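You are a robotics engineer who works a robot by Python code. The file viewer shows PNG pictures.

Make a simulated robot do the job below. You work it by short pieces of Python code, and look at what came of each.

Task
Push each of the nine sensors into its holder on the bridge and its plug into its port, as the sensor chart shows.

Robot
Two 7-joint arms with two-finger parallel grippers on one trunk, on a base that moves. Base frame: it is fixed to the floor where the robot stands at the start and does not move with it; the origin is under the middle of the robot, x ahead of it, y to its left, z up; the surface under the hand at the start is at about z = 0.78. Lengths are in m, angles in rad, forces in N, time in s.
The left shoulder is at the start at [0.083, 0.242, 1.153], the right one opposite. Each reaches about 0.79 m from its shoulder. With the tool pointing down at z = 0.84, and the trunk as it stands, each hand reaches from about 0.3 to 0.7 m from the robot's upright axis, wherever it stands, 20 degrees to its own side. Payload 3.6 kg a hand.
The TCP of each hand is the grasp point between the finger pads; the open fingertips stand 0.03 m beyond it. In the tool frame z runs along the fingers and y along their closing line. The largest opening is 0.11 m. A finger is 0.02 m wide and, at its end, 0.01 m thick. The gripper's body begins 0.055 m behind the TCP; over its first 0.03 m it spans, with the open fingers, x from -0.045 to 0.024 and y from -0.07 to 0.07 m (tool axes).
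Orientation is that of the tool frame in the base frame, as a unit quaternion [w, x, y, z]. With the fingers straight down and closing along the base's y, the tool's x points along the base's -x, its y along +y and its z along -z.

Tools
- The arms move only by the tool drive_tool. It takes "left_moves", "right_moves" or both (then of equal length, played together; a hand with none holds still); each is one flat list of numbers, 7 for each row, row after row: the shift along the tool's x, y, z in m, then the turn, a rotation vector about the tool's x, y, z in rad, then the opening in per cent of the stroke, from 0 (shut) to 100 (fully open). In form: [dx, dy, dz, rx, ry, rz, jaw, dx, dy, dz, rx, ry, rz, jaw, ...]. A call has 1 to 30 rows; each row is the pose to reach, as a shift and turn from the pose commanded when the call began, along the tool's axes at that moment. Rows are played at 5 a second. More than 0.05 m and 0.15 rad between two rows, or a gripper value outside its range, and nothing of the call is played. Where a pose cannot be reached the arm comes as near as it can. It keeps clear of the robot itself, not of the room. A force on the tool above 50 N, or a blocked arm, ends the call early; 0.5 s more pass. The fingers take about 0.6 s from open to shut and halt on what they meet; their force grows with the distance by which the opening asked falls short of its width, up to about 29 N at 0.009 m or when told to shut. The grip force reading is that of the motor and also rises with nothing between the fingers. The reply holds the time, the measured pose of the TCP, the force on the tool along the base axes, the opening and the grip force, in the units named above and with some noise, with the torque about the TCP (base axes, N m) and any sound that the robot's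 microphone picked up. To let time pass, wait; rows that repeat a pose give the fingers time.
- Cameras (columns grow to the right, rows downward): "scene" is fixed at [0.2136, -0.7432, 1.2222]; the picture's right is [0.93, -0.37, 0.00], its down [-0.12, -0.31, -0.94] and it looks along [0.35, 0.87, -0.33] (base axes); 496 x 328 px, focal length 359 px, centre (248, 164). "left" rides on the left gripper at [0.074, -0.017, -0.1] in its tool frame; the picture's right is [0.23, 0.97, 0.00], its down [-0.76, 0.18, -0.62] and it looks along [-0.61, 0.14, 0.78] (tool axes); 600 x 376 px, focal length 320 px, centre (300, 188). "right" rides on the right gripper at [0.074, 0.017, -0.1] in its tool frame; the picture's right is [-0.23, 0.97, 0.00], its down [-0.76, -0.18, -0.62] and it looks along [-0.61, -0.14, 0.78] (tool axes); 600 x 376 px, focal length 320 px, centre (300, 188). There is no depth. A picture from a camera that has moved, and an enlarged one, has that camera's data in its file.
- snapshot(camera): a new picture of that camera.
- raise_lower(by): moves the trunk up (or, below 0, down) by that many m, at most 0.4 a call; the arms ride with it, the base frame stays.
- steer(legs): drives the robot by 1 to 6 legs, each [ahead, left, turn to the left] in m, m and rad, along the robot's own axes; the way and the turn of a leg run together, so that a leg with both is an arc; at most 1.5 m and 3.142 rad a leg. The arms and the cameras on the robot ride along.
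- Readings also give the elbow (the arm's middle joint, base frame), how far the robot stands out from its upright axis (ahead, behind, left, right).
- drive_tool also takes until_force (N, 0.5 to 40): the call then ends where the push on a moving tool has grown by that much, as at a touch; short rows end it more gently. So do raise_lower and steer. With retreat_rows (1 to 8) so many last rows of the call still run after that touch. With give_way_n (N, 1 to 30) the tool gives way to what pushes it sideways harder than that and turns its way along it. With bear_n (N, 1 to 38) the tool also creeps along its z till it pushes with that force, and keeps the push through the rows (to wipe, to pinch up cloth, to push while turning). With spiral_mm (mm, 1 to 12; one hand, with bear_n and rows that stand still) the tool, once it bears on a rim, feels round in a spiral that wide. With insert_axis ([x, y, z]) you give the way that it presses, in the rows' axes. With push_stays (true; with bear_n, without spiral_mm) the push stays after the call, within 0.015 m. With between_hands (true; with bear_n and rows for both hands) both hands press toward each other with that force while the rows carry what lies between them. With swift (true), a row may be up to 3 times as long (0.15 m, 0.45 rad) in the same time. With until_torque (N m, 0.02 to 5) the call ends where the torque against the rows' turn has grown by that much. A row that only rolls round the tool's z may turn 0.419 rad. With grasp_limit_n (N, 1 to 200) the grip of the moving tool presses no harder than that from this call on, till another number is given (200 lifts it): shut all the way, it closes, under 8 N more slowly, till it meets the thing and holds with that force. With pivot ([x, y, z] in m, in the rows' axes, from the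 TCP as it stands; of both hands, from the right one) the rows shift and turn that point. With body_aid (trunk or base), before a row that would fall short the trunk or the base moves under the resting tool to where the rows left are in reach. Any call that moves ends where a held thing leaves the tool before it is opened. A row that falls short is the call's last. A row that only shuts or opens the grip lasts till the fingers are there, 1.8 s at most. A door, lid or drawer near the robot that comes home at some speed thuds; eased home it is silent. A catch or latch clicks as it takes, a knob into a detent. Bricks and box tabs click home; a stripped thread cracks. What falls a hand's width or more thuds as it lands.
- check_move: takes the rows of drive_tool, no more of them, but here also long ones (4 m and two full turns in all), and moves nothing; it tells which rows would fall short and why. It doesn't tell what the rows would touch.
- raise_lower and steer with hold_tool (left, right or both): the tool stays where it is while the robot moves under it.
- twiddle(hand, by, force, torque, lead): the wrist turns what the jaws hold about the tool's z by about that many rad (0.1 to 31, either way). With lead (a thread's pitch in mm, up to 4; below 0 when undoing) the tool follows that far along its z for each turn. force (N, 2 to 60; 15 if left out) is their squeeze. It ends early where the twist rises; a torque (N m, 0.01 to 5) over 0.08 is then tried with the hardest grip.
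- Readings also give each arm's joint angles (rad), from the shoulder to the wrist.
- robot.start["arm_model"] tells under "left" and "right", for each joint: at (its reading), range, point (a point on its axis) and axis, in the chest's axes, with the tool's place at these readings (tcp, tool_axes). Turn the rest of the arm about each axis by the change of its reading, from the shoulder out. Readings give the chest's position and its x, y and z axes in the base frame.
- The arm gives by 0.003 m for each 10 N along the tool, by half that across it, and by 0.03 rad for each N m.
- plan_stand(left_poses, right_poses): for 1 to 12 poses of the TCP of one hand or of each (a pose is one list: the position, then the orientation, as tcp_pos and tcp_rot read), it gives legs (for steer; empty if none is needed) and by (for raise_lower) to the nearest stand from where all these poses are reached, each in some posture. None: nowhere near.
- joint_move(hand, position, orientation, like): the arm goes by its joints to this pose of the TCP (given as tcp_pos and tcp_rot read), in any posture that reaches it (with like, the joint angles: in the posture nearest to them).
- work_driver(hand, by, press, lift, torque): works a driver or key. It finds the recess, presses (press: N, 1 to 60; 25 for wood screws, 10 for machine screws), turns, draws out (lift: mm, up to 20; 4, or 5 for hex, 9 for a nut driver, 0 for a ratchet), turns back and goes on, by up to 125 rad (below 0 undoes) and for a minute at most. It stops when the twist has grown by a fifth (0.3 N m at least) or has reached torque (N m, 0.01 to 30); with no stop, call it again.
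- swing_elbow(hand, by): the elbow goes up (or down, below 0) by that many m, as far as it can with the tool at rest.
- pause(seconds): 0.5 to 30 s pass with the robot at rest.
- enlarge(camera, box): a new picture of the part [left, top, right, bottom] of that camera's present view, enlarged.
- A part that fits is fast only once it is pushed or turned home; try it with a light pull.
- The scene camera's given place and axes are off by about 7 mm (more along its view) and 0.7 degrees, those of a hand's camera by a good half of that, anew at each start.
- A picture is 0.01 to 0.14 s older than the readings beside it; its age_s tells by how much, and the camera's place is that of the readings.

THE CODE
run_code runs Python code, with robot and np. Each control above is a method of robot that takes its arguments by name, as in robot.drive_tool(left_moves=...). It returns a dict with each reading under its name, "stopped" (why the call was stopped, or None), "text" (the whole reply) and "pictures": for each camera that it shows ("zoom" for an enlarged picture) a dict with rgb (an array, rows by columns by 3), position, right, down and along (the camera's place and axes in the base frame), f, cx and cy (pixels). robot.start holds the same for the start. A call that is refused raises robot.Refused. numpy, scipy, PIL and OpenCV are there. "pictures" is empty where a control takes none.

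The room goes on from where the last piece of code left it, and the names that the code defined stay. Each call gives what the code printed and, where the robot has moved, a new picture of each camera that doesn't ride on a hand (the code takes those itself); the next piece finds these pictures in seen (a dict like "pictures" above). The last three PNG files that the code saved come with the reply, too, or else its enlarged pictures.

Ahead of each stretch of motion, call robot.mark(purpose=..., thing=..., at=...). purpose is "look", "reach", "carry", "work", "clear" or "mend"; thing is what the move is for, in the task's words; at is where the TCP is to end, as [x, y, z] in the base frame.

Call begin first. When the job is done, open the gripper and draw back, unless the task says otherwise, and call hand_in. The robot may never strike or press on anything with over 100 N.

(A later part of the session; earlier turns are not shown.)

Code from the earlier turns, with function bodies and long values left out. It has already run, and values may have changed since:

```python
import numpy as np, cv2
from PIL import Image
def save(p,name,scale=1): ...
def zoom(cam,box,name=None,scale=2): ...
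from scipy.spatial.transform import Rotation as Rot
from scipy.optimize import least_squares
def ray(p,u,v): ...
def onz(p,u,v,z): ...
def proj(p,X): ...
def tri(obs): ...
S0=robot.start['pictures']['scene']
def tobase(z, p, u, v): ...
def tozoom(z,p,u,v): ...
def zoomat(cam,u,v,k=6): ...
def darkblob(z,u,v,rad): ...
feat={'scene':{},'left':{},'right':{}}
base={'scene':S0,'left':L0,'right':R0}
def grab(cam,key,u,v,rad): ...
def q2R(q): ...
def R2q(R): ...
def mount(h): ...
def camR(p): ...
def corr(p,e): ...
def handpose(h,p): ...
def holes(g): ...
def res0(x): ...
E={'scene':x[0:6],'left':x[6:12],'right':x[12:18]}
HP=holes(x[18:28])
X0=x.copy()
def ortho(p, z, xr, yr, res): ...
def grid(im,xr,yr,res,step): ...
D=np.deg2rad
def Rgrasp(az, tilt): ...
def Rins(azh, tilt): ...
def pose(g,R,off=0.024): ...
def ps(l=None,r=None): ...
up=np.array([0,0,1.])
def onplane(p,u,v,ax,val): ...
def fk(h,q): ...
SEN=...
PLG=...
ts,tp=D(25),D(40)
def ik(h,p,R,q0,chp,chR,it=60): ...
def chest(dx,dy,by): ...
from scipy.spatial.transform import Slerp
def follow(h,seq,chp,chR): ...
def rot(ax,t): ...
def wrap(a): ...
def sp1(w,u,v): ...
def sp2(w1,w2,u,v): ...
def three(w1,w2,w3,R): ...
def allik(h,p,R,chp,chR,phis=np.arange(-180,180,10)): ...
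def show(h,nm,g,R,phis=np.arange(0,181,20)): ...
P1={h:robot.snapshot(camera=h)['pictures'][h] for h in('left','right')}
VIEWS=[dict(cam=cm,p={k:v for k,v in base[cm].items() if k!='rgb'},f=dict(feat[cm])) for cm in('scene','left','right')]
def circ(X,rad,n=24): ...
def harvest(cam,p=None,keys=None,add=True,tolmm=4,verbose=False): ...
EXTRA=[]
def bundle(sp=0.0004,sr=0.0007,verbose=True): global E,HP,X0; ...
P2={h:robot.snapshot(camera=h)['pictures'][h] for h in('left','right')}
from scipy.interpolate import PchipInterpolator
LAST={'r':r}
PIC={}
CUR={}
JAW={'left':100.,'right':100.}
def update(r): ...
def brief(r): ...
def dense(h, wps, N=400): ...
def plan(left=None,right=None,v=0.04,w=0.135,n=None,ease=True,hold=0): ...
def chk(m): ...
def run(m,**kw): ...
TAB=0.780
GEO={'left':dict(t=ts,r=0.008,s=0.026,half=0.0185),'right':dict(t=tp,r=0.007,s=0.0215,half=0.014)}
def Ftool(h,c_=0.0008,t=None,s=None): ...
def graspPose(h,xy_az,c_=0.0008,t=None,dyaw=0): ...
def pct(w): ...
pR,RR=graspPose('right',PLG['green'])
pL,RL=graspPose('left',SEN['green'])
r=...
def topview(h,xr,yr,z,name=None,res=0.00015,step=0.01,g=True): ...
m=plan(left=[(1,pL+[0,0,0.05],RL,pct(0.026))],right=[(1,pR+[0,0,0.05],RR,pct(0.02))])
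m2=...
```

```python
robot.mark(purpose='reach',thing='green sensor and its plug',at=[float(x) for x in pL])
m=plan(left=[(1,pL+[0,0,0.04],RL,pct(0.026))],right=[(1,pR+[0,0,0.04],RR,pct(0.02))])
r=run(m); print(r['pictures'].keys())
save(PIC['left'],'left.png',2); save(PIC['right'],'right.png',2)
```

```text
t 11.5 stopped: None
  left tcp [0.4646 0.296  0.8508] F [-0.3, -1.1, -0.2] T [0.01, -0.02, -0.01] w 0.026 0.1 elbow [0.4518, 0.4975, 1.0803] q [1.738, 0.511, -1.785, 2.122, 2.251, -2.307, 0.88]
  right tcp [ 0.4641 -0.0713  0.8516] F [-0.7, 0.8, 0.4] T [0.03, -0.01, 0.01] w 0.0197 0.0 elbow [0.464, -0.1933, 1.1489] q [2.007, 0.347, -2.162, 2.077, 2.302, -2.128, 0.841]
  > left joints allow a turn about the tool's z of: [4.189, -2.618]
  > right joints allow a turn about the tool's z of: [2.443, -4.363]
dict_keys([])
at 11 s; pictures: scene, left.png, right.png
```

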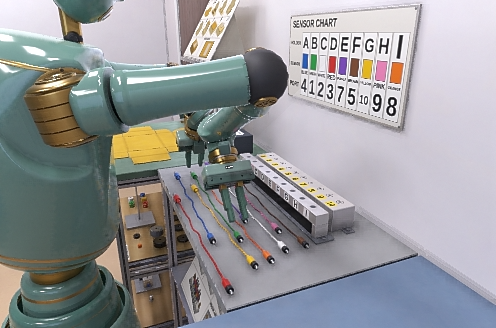

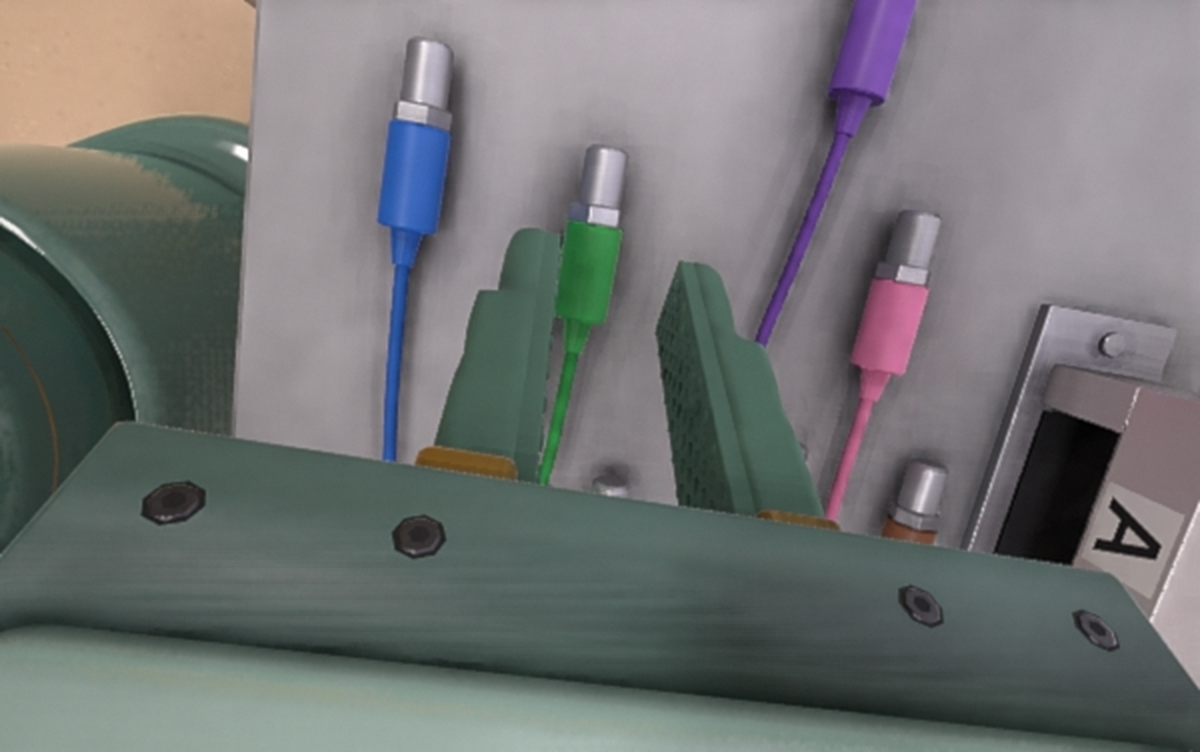

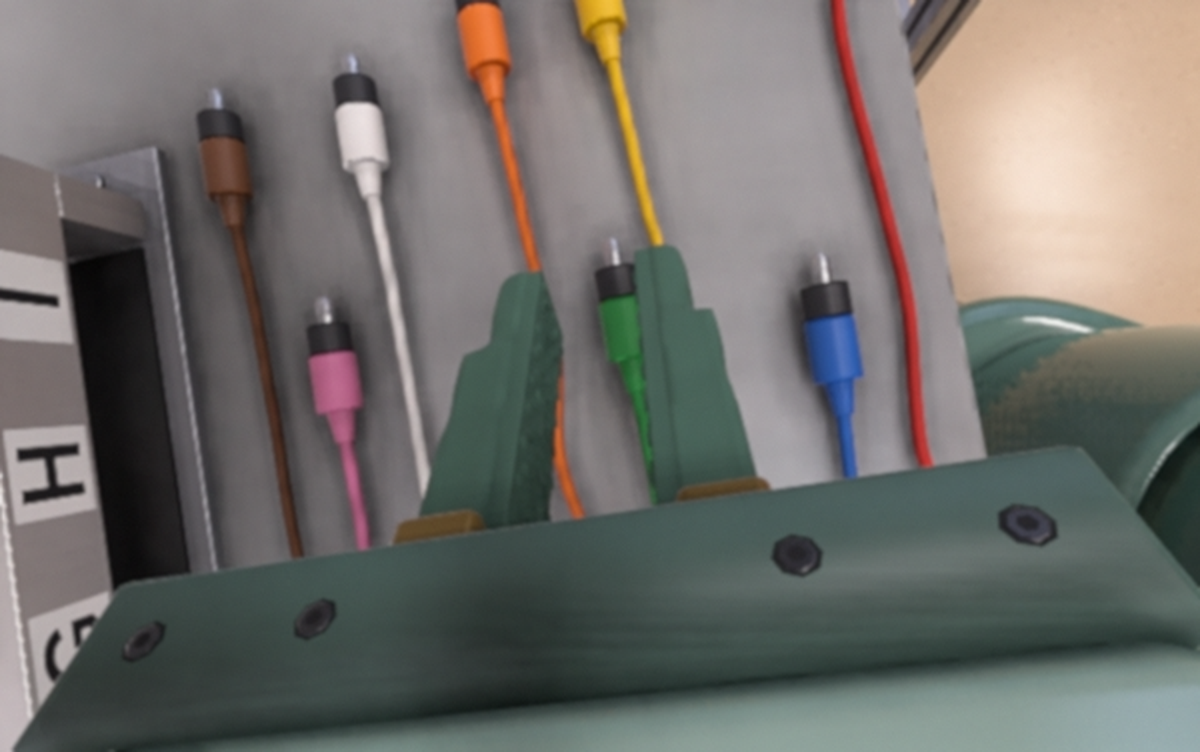

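```python
def cyl_outline(q,F,n,segs):
    # silhouette lines + rings of a stepped cylinder; F seat face centre, n nose direction
    out=[]
    for s0,s1,rad in segs:
        A=F+n*s0;B=F+n*s1; v=A-q['position']; v=v-n*(v@n); dd=np.linalg.norm(v); v/=dd; sd=np.cross(n,v); k=rad/dd
        for sg in(1,-1):
            o=rad*(sg*sd*np.sqrt(1-k*k)-v*k); out.append(proj(q,np.array([A+o,B+o])))
        a_=np.linspace(-np.pi/2,np.pi/2,13)
        for C in(A,B): out.append(proj(q,C+rad*(np.outer(np.sin(a_),sd)-np.outer(np.cos(a_),v))))
    return out
SEG={'left':[(-0.032,-0.005,0.008),(0,0.016,0.006)],'right':[(-0.028,-0.010,0.007),(-0.010,0,0.007),(0,0.009,0.003)]}
def zoomX(cam,X,size=0.08):
    p=PIC[cam] if cam!='scene' else S0; q=corr(p,E[cam]); uv=proj(q,X); dist=(X-q['position'])@q['along']
    H=328 if cam=='scene' else 376
    return zoomat(cam,*uv,k=float(np.clip(H/(size*p['f']/dist),1.05,6 if cam!='scene' else 8)))
def overlay(z,cam,lines,sc=2,col=(255,255,0)):
    im=cv2.resize(np.ascontiguousarray(z['rgb']),None,fx=sc,fy=sc,interpolation=cv2.INTER_CUBIC)
    for l in lines: cv2.polylines(im,[np.round((l*sc-0.5)*16).astype(np.int32)],False,col,1,cv2.LINE_AA,4)
    return im
def partFN(h,xy_az):
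    az=D(xy_az[2]); n=np.array([np.cos(az),np.sin(az),0]); return np.array([xy_az[0],xy_az[1],TAB+GEO[h]['r']])+n*GEO[h]['half'],n
ims=[]
for h,T in(('left',SEN),('right',PLG)):
    F,n=partFN(h,T['green']); z=zoomX(h,F-n*0.01); ims.append(overlay(z,h,cyl_outline(corr(z,E[h]),F,n,SEG[h]))[:,250:950])
    print(h,handpose(h,PIC[h])[0],r[h+'_tcp_pos'])
Image.fromarray(np.hstack(ims)).save('z1.png')
topview('left',(0.395,0.575),(0.27,0.37),0.788,'z2.png',res=0.00017)
topview('right',(0.39,0.60),(-0.20,-0.05),0.787,'z3.png',res=0.0002)
```

```text
left [0.464  0.2954 0.8515] [0.4651, 0.2966, 0.8501]
right [ 0.4647 -0.0716  0.8507] [0.4636, -0.071, 0.8525]
at 11 s; pictures: z1.png, z2.png, z3.png
```

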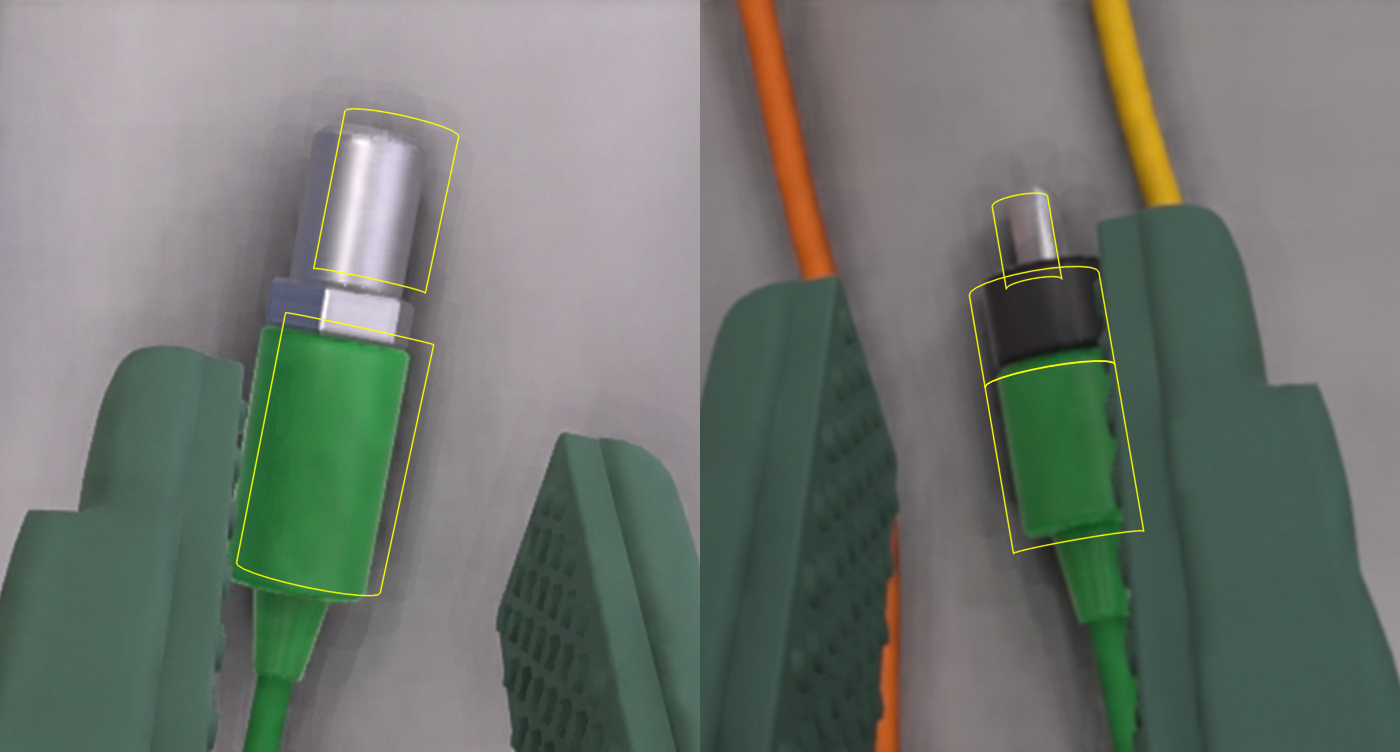

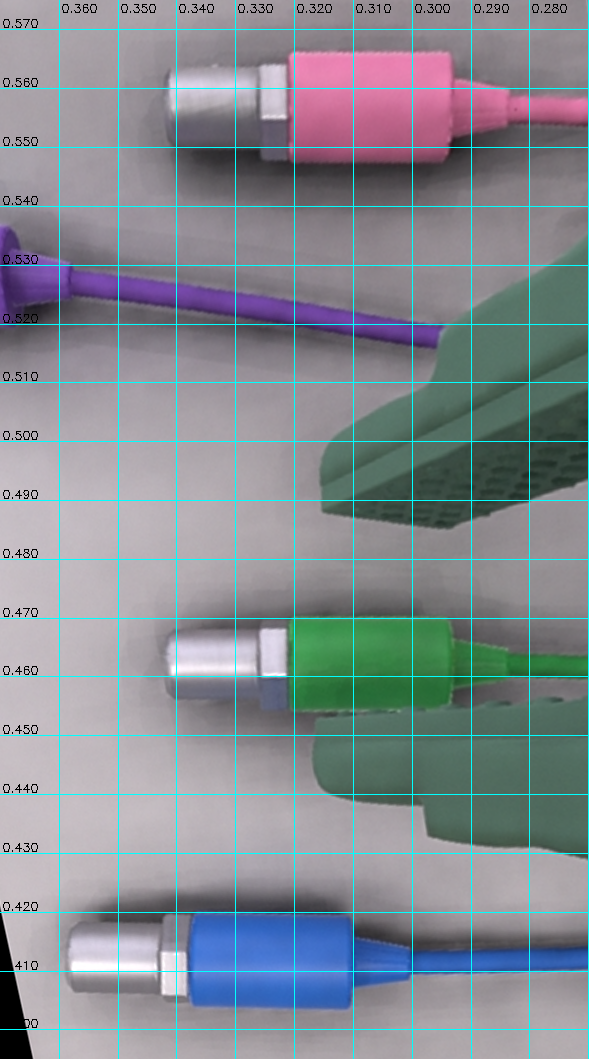

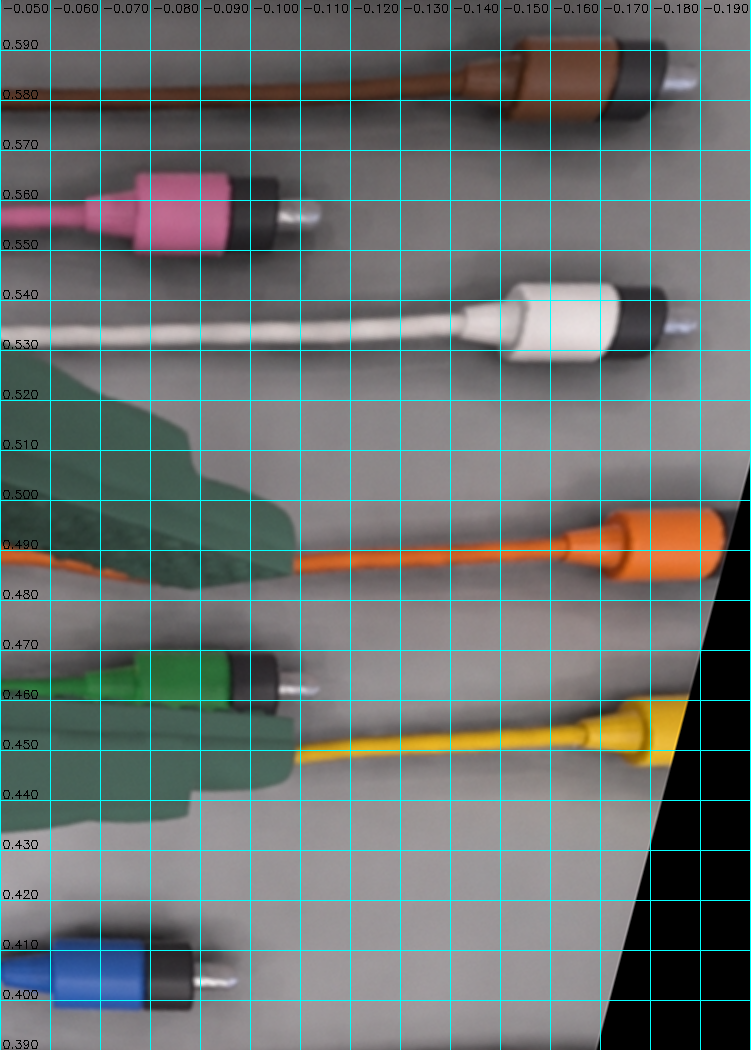

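```python
def usepic(h):
    t,Rt=handpose(h,PIC[h]); t[2]=CUR[h][0][2]; CUR[h]=(t,Rt)
def rows_direct(h,poses):
    p0,R0_=CUR[h]; out=[]
    for p,R,j in poses: out+=list((np.asarray(p)-p0)@R0_)+list(Rot.from_matrix(R0_.T@R).as_rotvec())+[j]
    return [float(x) for x in out]
usepic('left'); usepic('right')
pL,RL=graspPose('left',(0.4622,0.3071,90.3),0.0004); pR,RR=graspPose('right',(0.4625,-0.0912,-89.7),0.0004)
jl,jr=JAW['left'],JAW['right']; ex=np.array([1.,0,0])
L=[(pL+up*z,RL,jl) for z in(0.028,0.016,0.008,0.005,0.003,0.0015,0,0,0)]
R_=[(pR+up*z+ex*x,RR,j) for z,x,j in((0.028,0,jr),(0.014,0,jr),(0.006,0,jr),(0.0048,0.001,pct(0.0158)),(0.0046,0.0032,pct(0.0158)),(0.003,0.0032,pct(0.0158)),(0,0.0032,pct(0.0158)),(0,0.0032,pct(0.0158)),(0,0.0032,pct(0.0158)))]
r=run(dict(left_moves=rows_direct('left',L),right_moves=rows_direct('right',R_)))
print(pL,pR)
ims=[]
for h in('left','right'):
    t,Rt=handpose(h,PIC[h]); F=t+Rt@Ftool(h); n=Rt@[np.cos(GEO[h]['t']),0,np.sin(GEO[h]['t'])]
    z=zoomX(h,F-n*0.01); ims.append(overlay(z,h,cyl_outline(corr(z,E[h]),F,n,SEG[h]))[:,250:950])
Image.fromarray(np.hstack(ims)).save('z1.png')
zs=zoomX('scene',pR+[0,-0.02,-0.015],0.09); save(zs,'z2.png',2)
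```

```text
t 13.3 stopped: None
  left tcp [0.4619 0.2979 0.8127] F [0.8, 0.0, 0.3] T [0.03, 0.0, 0.0] w 0.026 0.1 elbow [0.4477, 0.4984, 1.0466] q [1.628, 0.51, -1.785, 2.082, 2.145, -2.302, 0.885]
  right tcp [ 0.4646 -0.0719  0.8111] F [0.5, -2.3, 9.6] T [-0.18, 0.15, 0.06] w 0.0159 0.0 elbow [0.4676, -0.1949, 1.1121] q [1.89, 0.339, -2.169, 2.016, 2.21, -2.131, 0.836]
  > left joints allow a turn about the tool's z of: [4.189, -2.443]
  > right joints allow a turn about the tool's z of: [2.443, -4.189]
[0.4623 0.2958 0.8116] [ 0.4624 -0.072   0.8096]
at 13 s; pictures: scene, z1.png, z2.png
```

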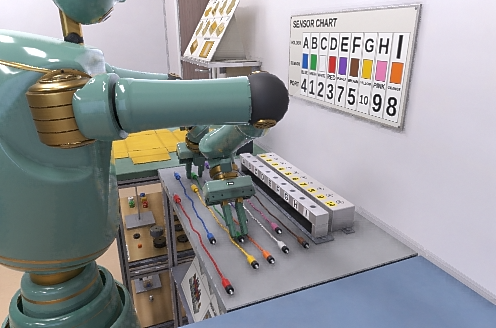

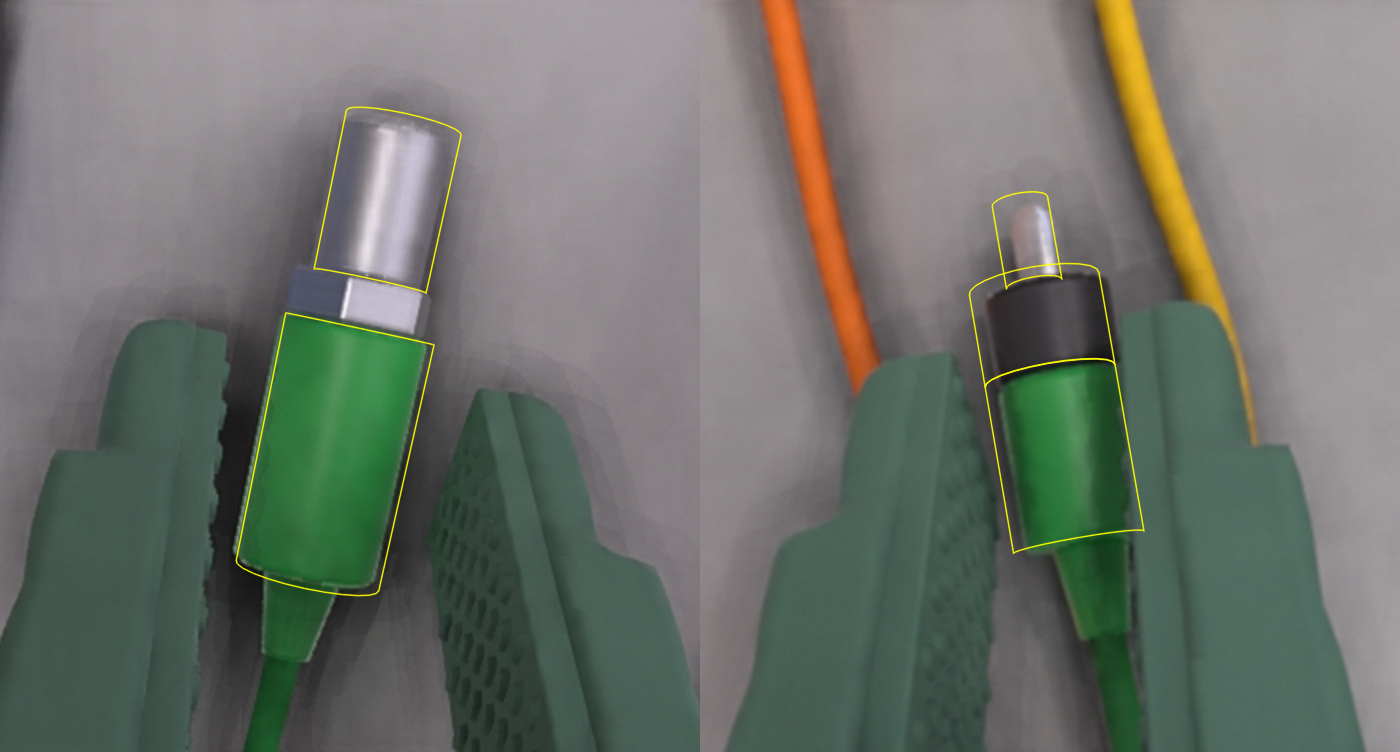

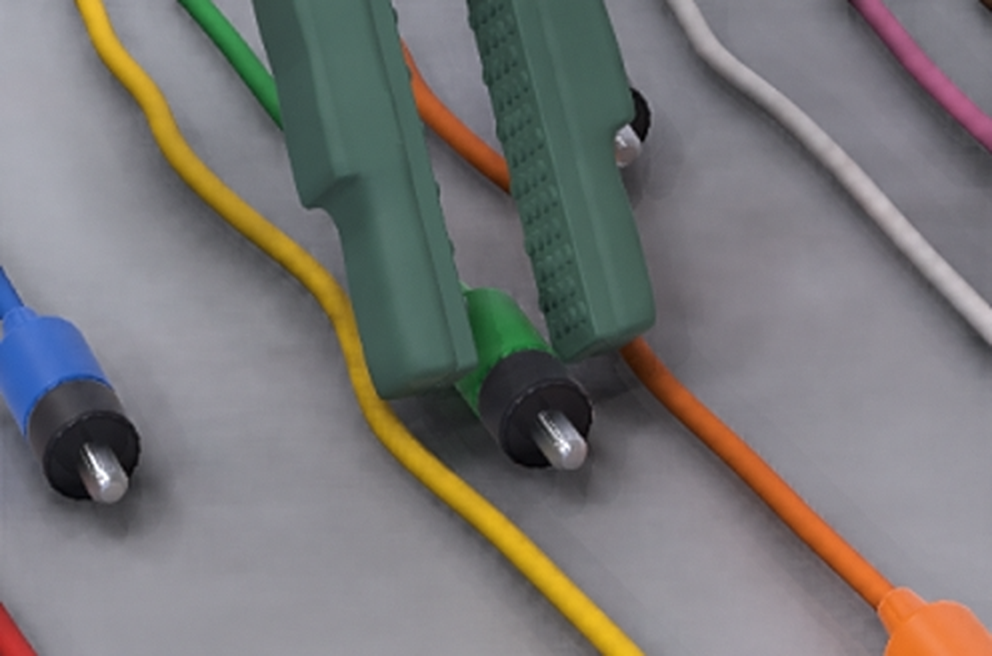

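```python
print(handpose('right',PIC['right'])[0])
topview('right',(0.43,0.50),(-0.13,-0.05),0.782,'z1.png',res=0.0001,step=0.005)
```

```text
[ 0.4651 -0.0717  0.8107]
at 13 s; pictures: z1.png
```

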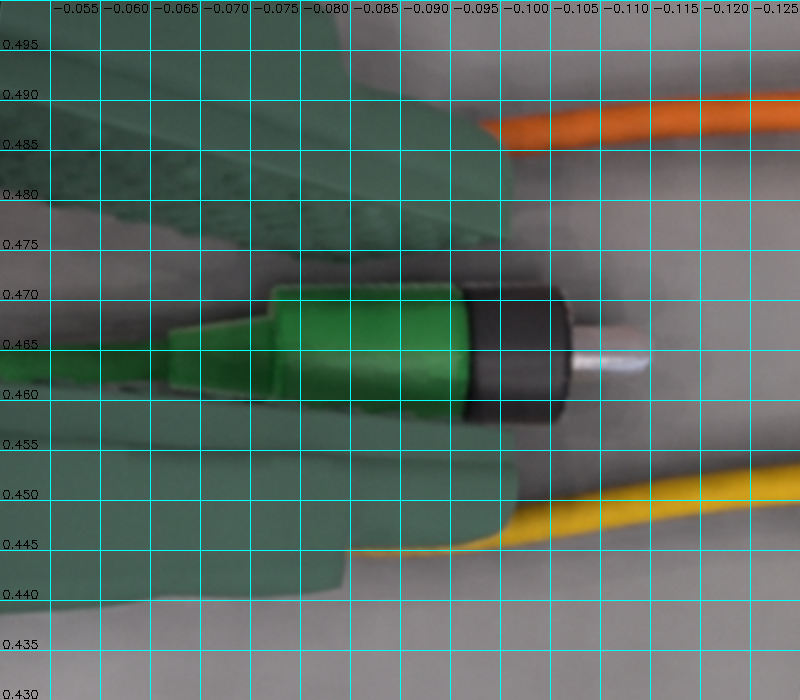

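```python
def rel(h,steps):
    R0_=CUR[h][1]; out=[]
    for dp,j in steps: out+=list(np.asarray(dp,float)@R0_)+[0,0,0,j]
    return [float(x) for x in out]
robot.mark(purpose='mend',thing='green plug',at=[0.4658,-0.072,0.8096])
j=pct(0.0127)
r=run(dict(right_moves=rel('right',[((0,0,0.0035),JAW['right']),((0.0008,0,0.0035),pct(0.0138)),((0.0008,0,0.0035),pct(0.0138)),((0.0008,0,0.003),pct(0.0138)),((0.0008,0,0.001),pct(0.0138)),((0.0008,0,0.0),pct(0.0138)),((0.0008,0,0.0),pct(0.0138)),((0.0008,0,0.0),pct(0.0138))])))
topview('right',(0.43,0.50),(-0.13,-0.05),0.782,'z1.png',res=0.0001,step=0.005)
print(handpose('right',PIC['right'])[0])
```

```text
t 15.0 stopped: None
  left tcp [0.4617 0.298  0.8129] F [0.6, -0.3, 0.7] T [0.0, 0.0, -0.01] w 0.026 0.0 elbow [0.4477, 0.4984, 1.0466] q [1.63, 0.511, -1.785, 2.084, 2.147, -2.302, 0.885]
  right tcp [ 0.4654 -0.0717  0.8107] F [-1.9, -2.5, 10.8] T [-0.21, 0.25, 0.02] w 0.0142 0.2 elbow [0.4674, -0.191, 1.1108] q [1.892, 0.34, -2.169, 2.014, 2.206, -2.128, 0.836]
  > right joints allow a turn about the tool's z of: [2.443, -4.189]
[ 0.4662 -0.0715  0.81  ]
at 17 s; pictures: scene, z1.png
```

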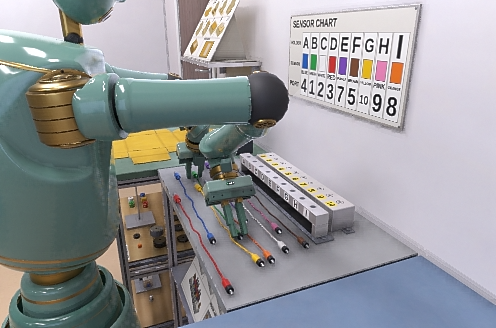

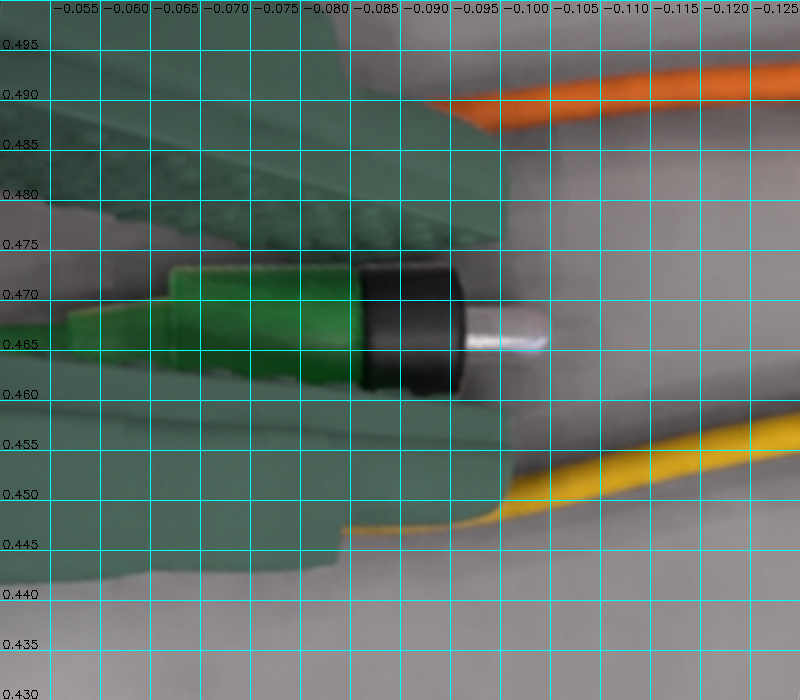

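```python
ims=[]
for h in('left','right'):
    t,Rt=handpose(h,PIC[h]); F=t+Rt@Ftool(h); n=Rt@[np.cos(GEO[h]['t']),0,np.sin(GEO[h]['t'])]
    z=zoomX(h,F-n*0.01); ims.append(overlay(z,h,cyl_outline(corr(z,E[h]),F,n,SEG[h]))[:,250:950])
Image.fromarray(np.hstack(ims)).save('z1.png')
zs=zoomX('scene',pR+[0,-0.02,-0.015],0.09); save(zs,'z2.png',2)
zoom('scene',[155,145,355,305],'z3.png',2.5);
```

```text
at 23 s; pictures: z1.png, z2.png, z3.png
```

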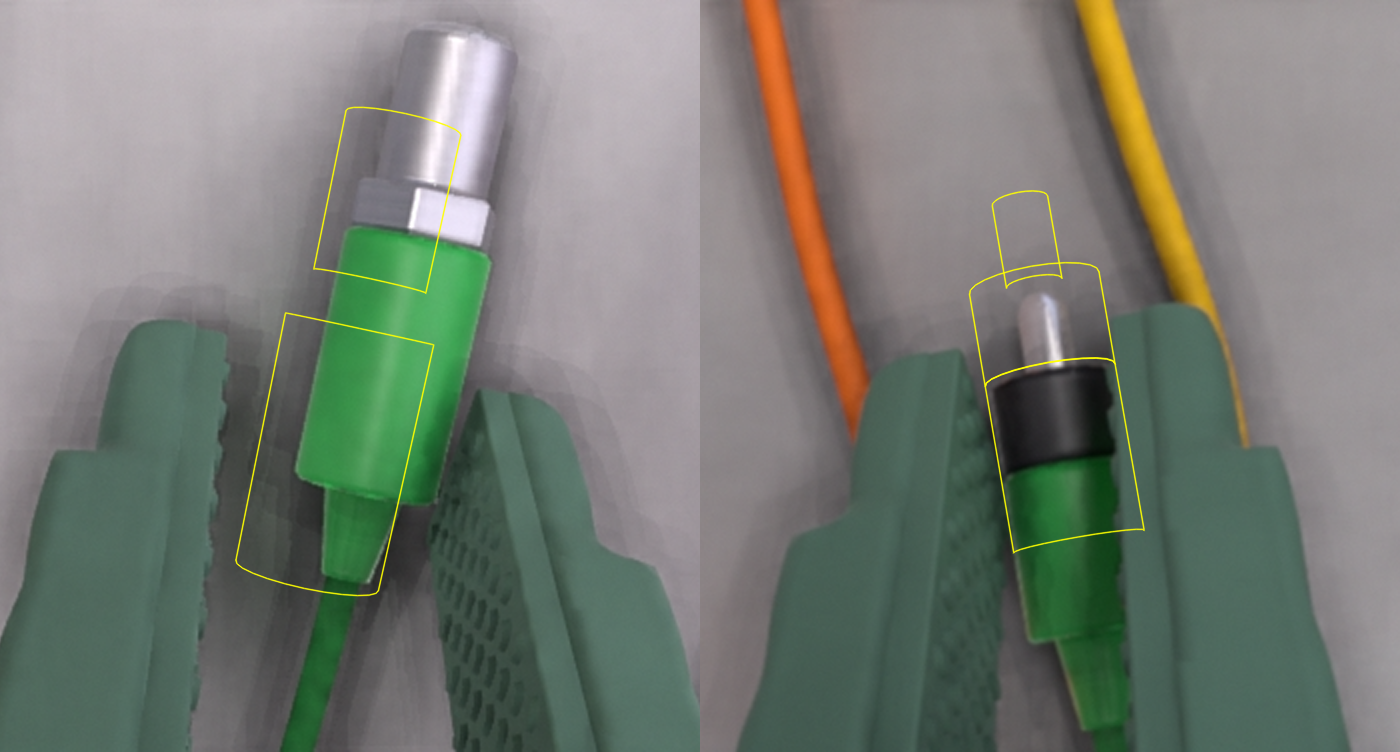

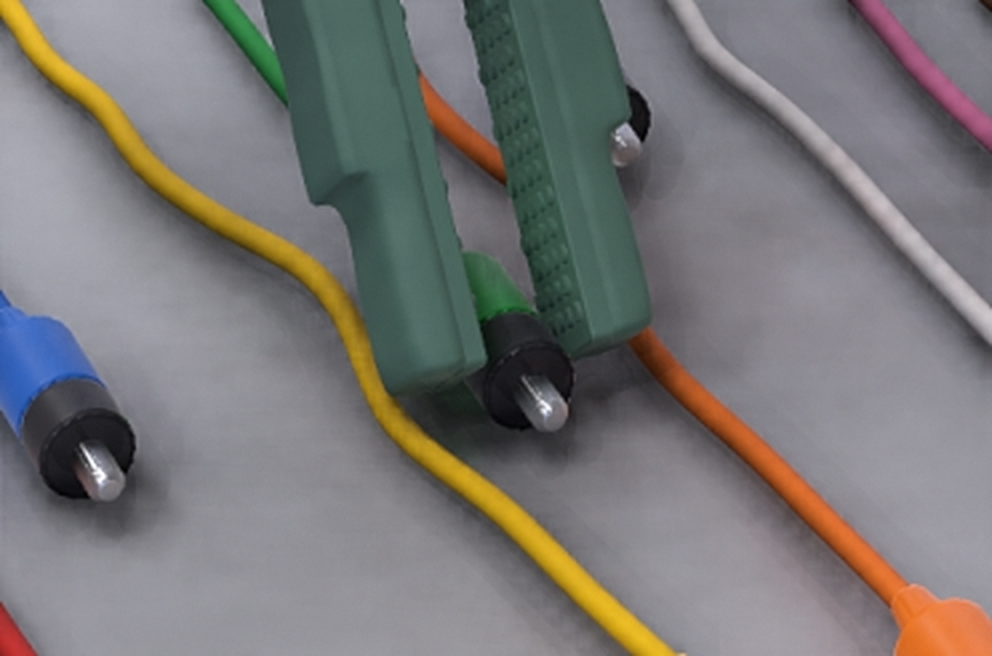

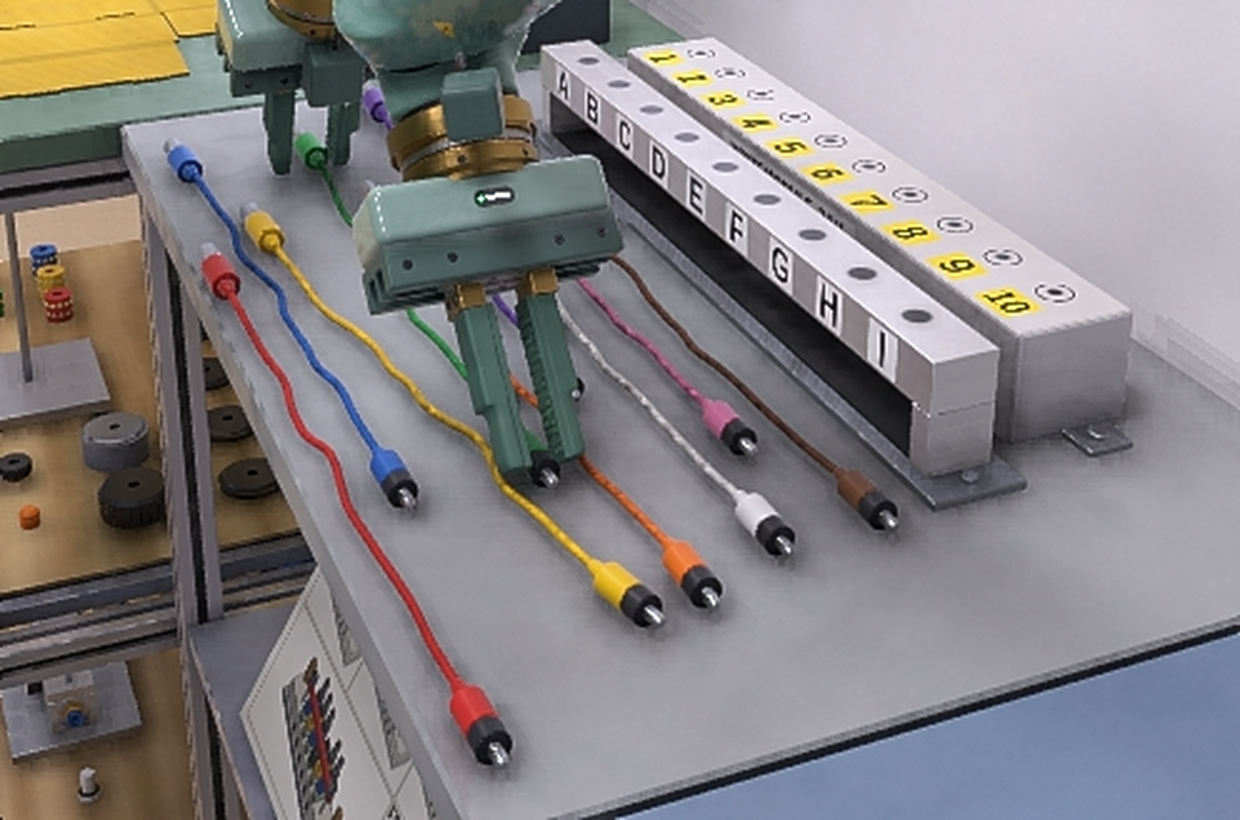

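```python
r=run(dict(right_moves=rel('right',[((0,0,0.006),JAW['right']),((0,0,0.007),pct(0.018)),((0,0,0.007),pct(0.018))])))
zoom('scene',[155,145,355,305],'z3.png',2.5)
topview('right',(0.43,0.50),(-0.13,-0.05),0.782,'z1.png',res=0.0001,step=0.005)
print(handpose('right',PIC['right'])[0])
save(PIC['left'],'left.png',2)
```

```text
t 25.7 stopped: None
  left tcp [0.4623 0.298  0.8131] F [0.4, 0.1, 0.3] T [0.01, -0.02, -0.03] w 0.026 0.1 elbow [0.4477, 0.4984, 1.0466] q [1.632, 0.511, -1.785, 2.084, 2.147, -2.302, 0.887]
  right tcp [ 0.4662 -0.0705  0.815 ] F [0.6, 0.3, -0.2] T [0.0, 0.02, 0.0] w 0.0183 0.0 elbow [0.4694, -0.1955, 1.1161] q [1.902, 0.347, -2.166, 2.026, 2.21, -2.124, 0.834]
  > right joints allow a turn about the tool's z of: [2.443, -4.189]
[ 0.4666 -0.0698  0.8147]
at 26 s; pictures: scene, z3.png, z1.png, left.png
```

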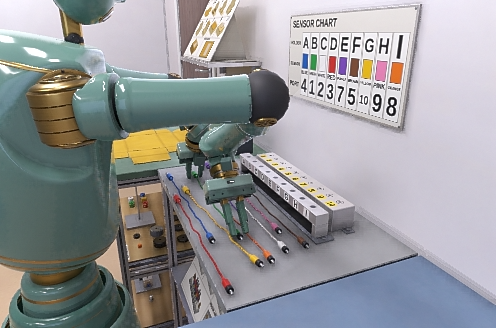

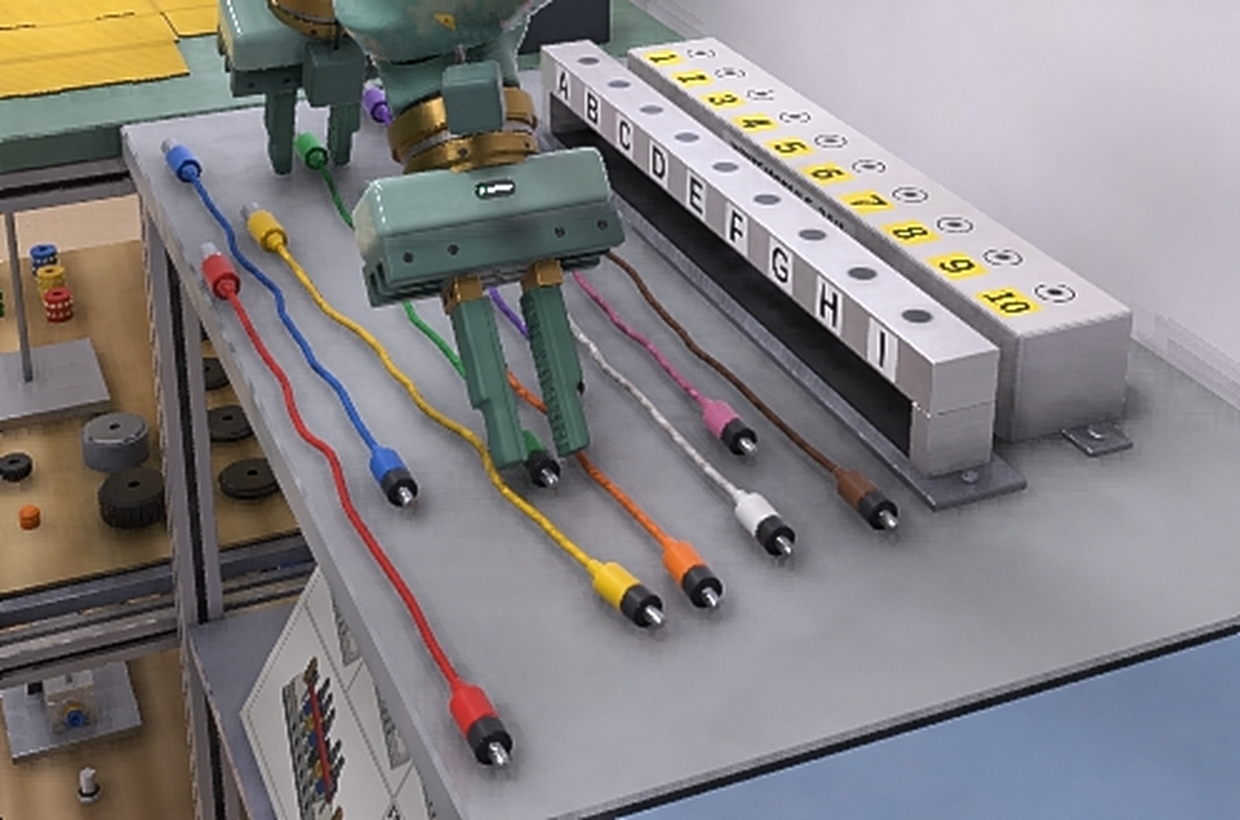

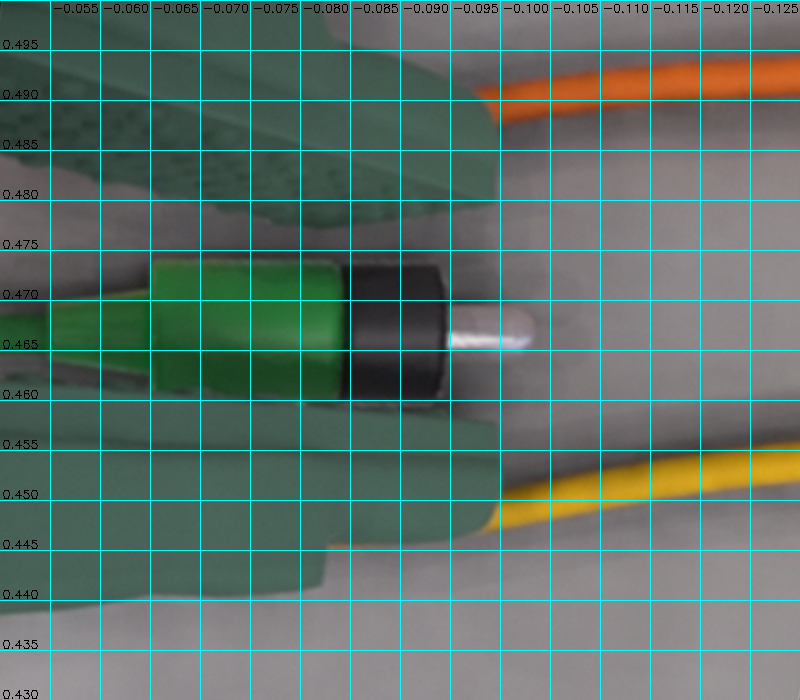

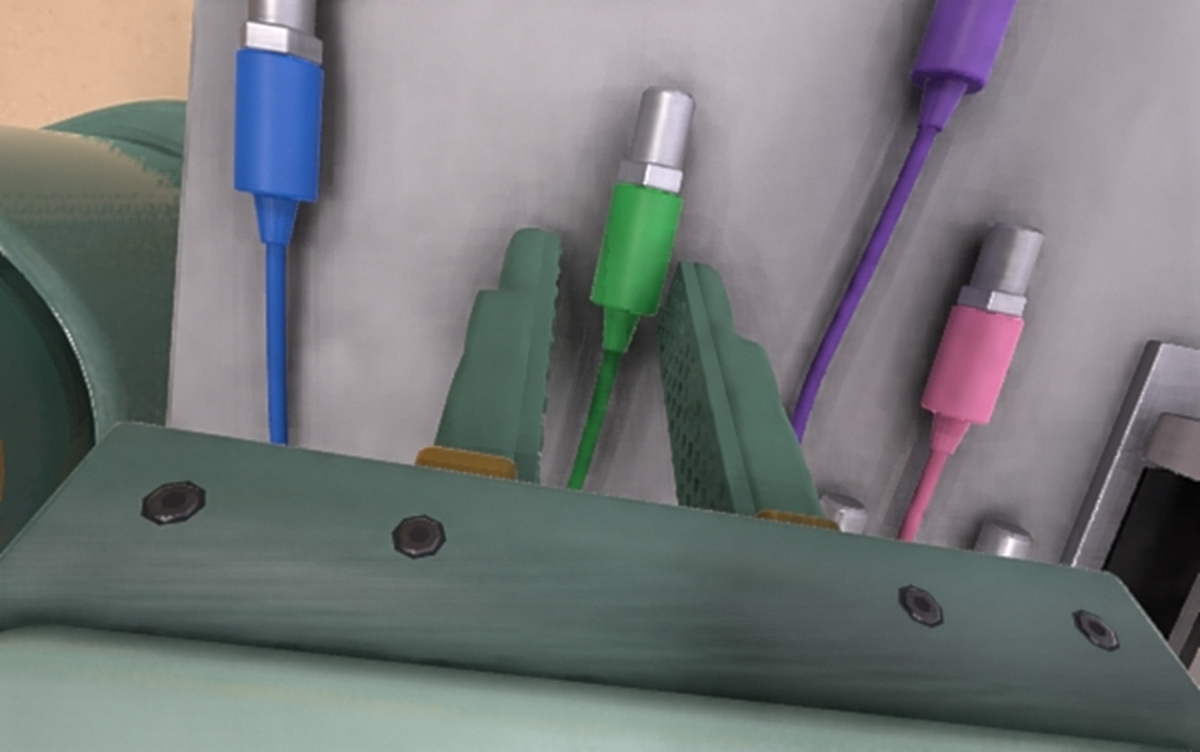

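```python
def sceneview(xr,yr,z,name,res=0.0005,step=0.02):
    q=corr(S0,E['scene']); uv=proj(q,np.array([[x,y,z] for x in xr for y in yr]))
    zz=robot.enlarge(camera='scene',box=[float(x) for x in(uv[:,0].min(),uv[:,1].min(),uv[:,0].max(),uv[:,1].max())])['pictures']['zoom']
    Image.fromarray(grid(ortho(corr(zz,E['scene']),z,xr,yr,res),xr,yr,res,step)).save(name)
sceneview((0.36,0.53),(-0.26,0.1),0.782,'z1.png',res=0.0003)
sceneview((0.36,0.53),(0.05,0.41),0.782,'z2.png',res=0.0003)
save(PIC['right'],'right.png',2)
```

```text
at 26 s; pictures: z1.png, z2.png, right.png
```

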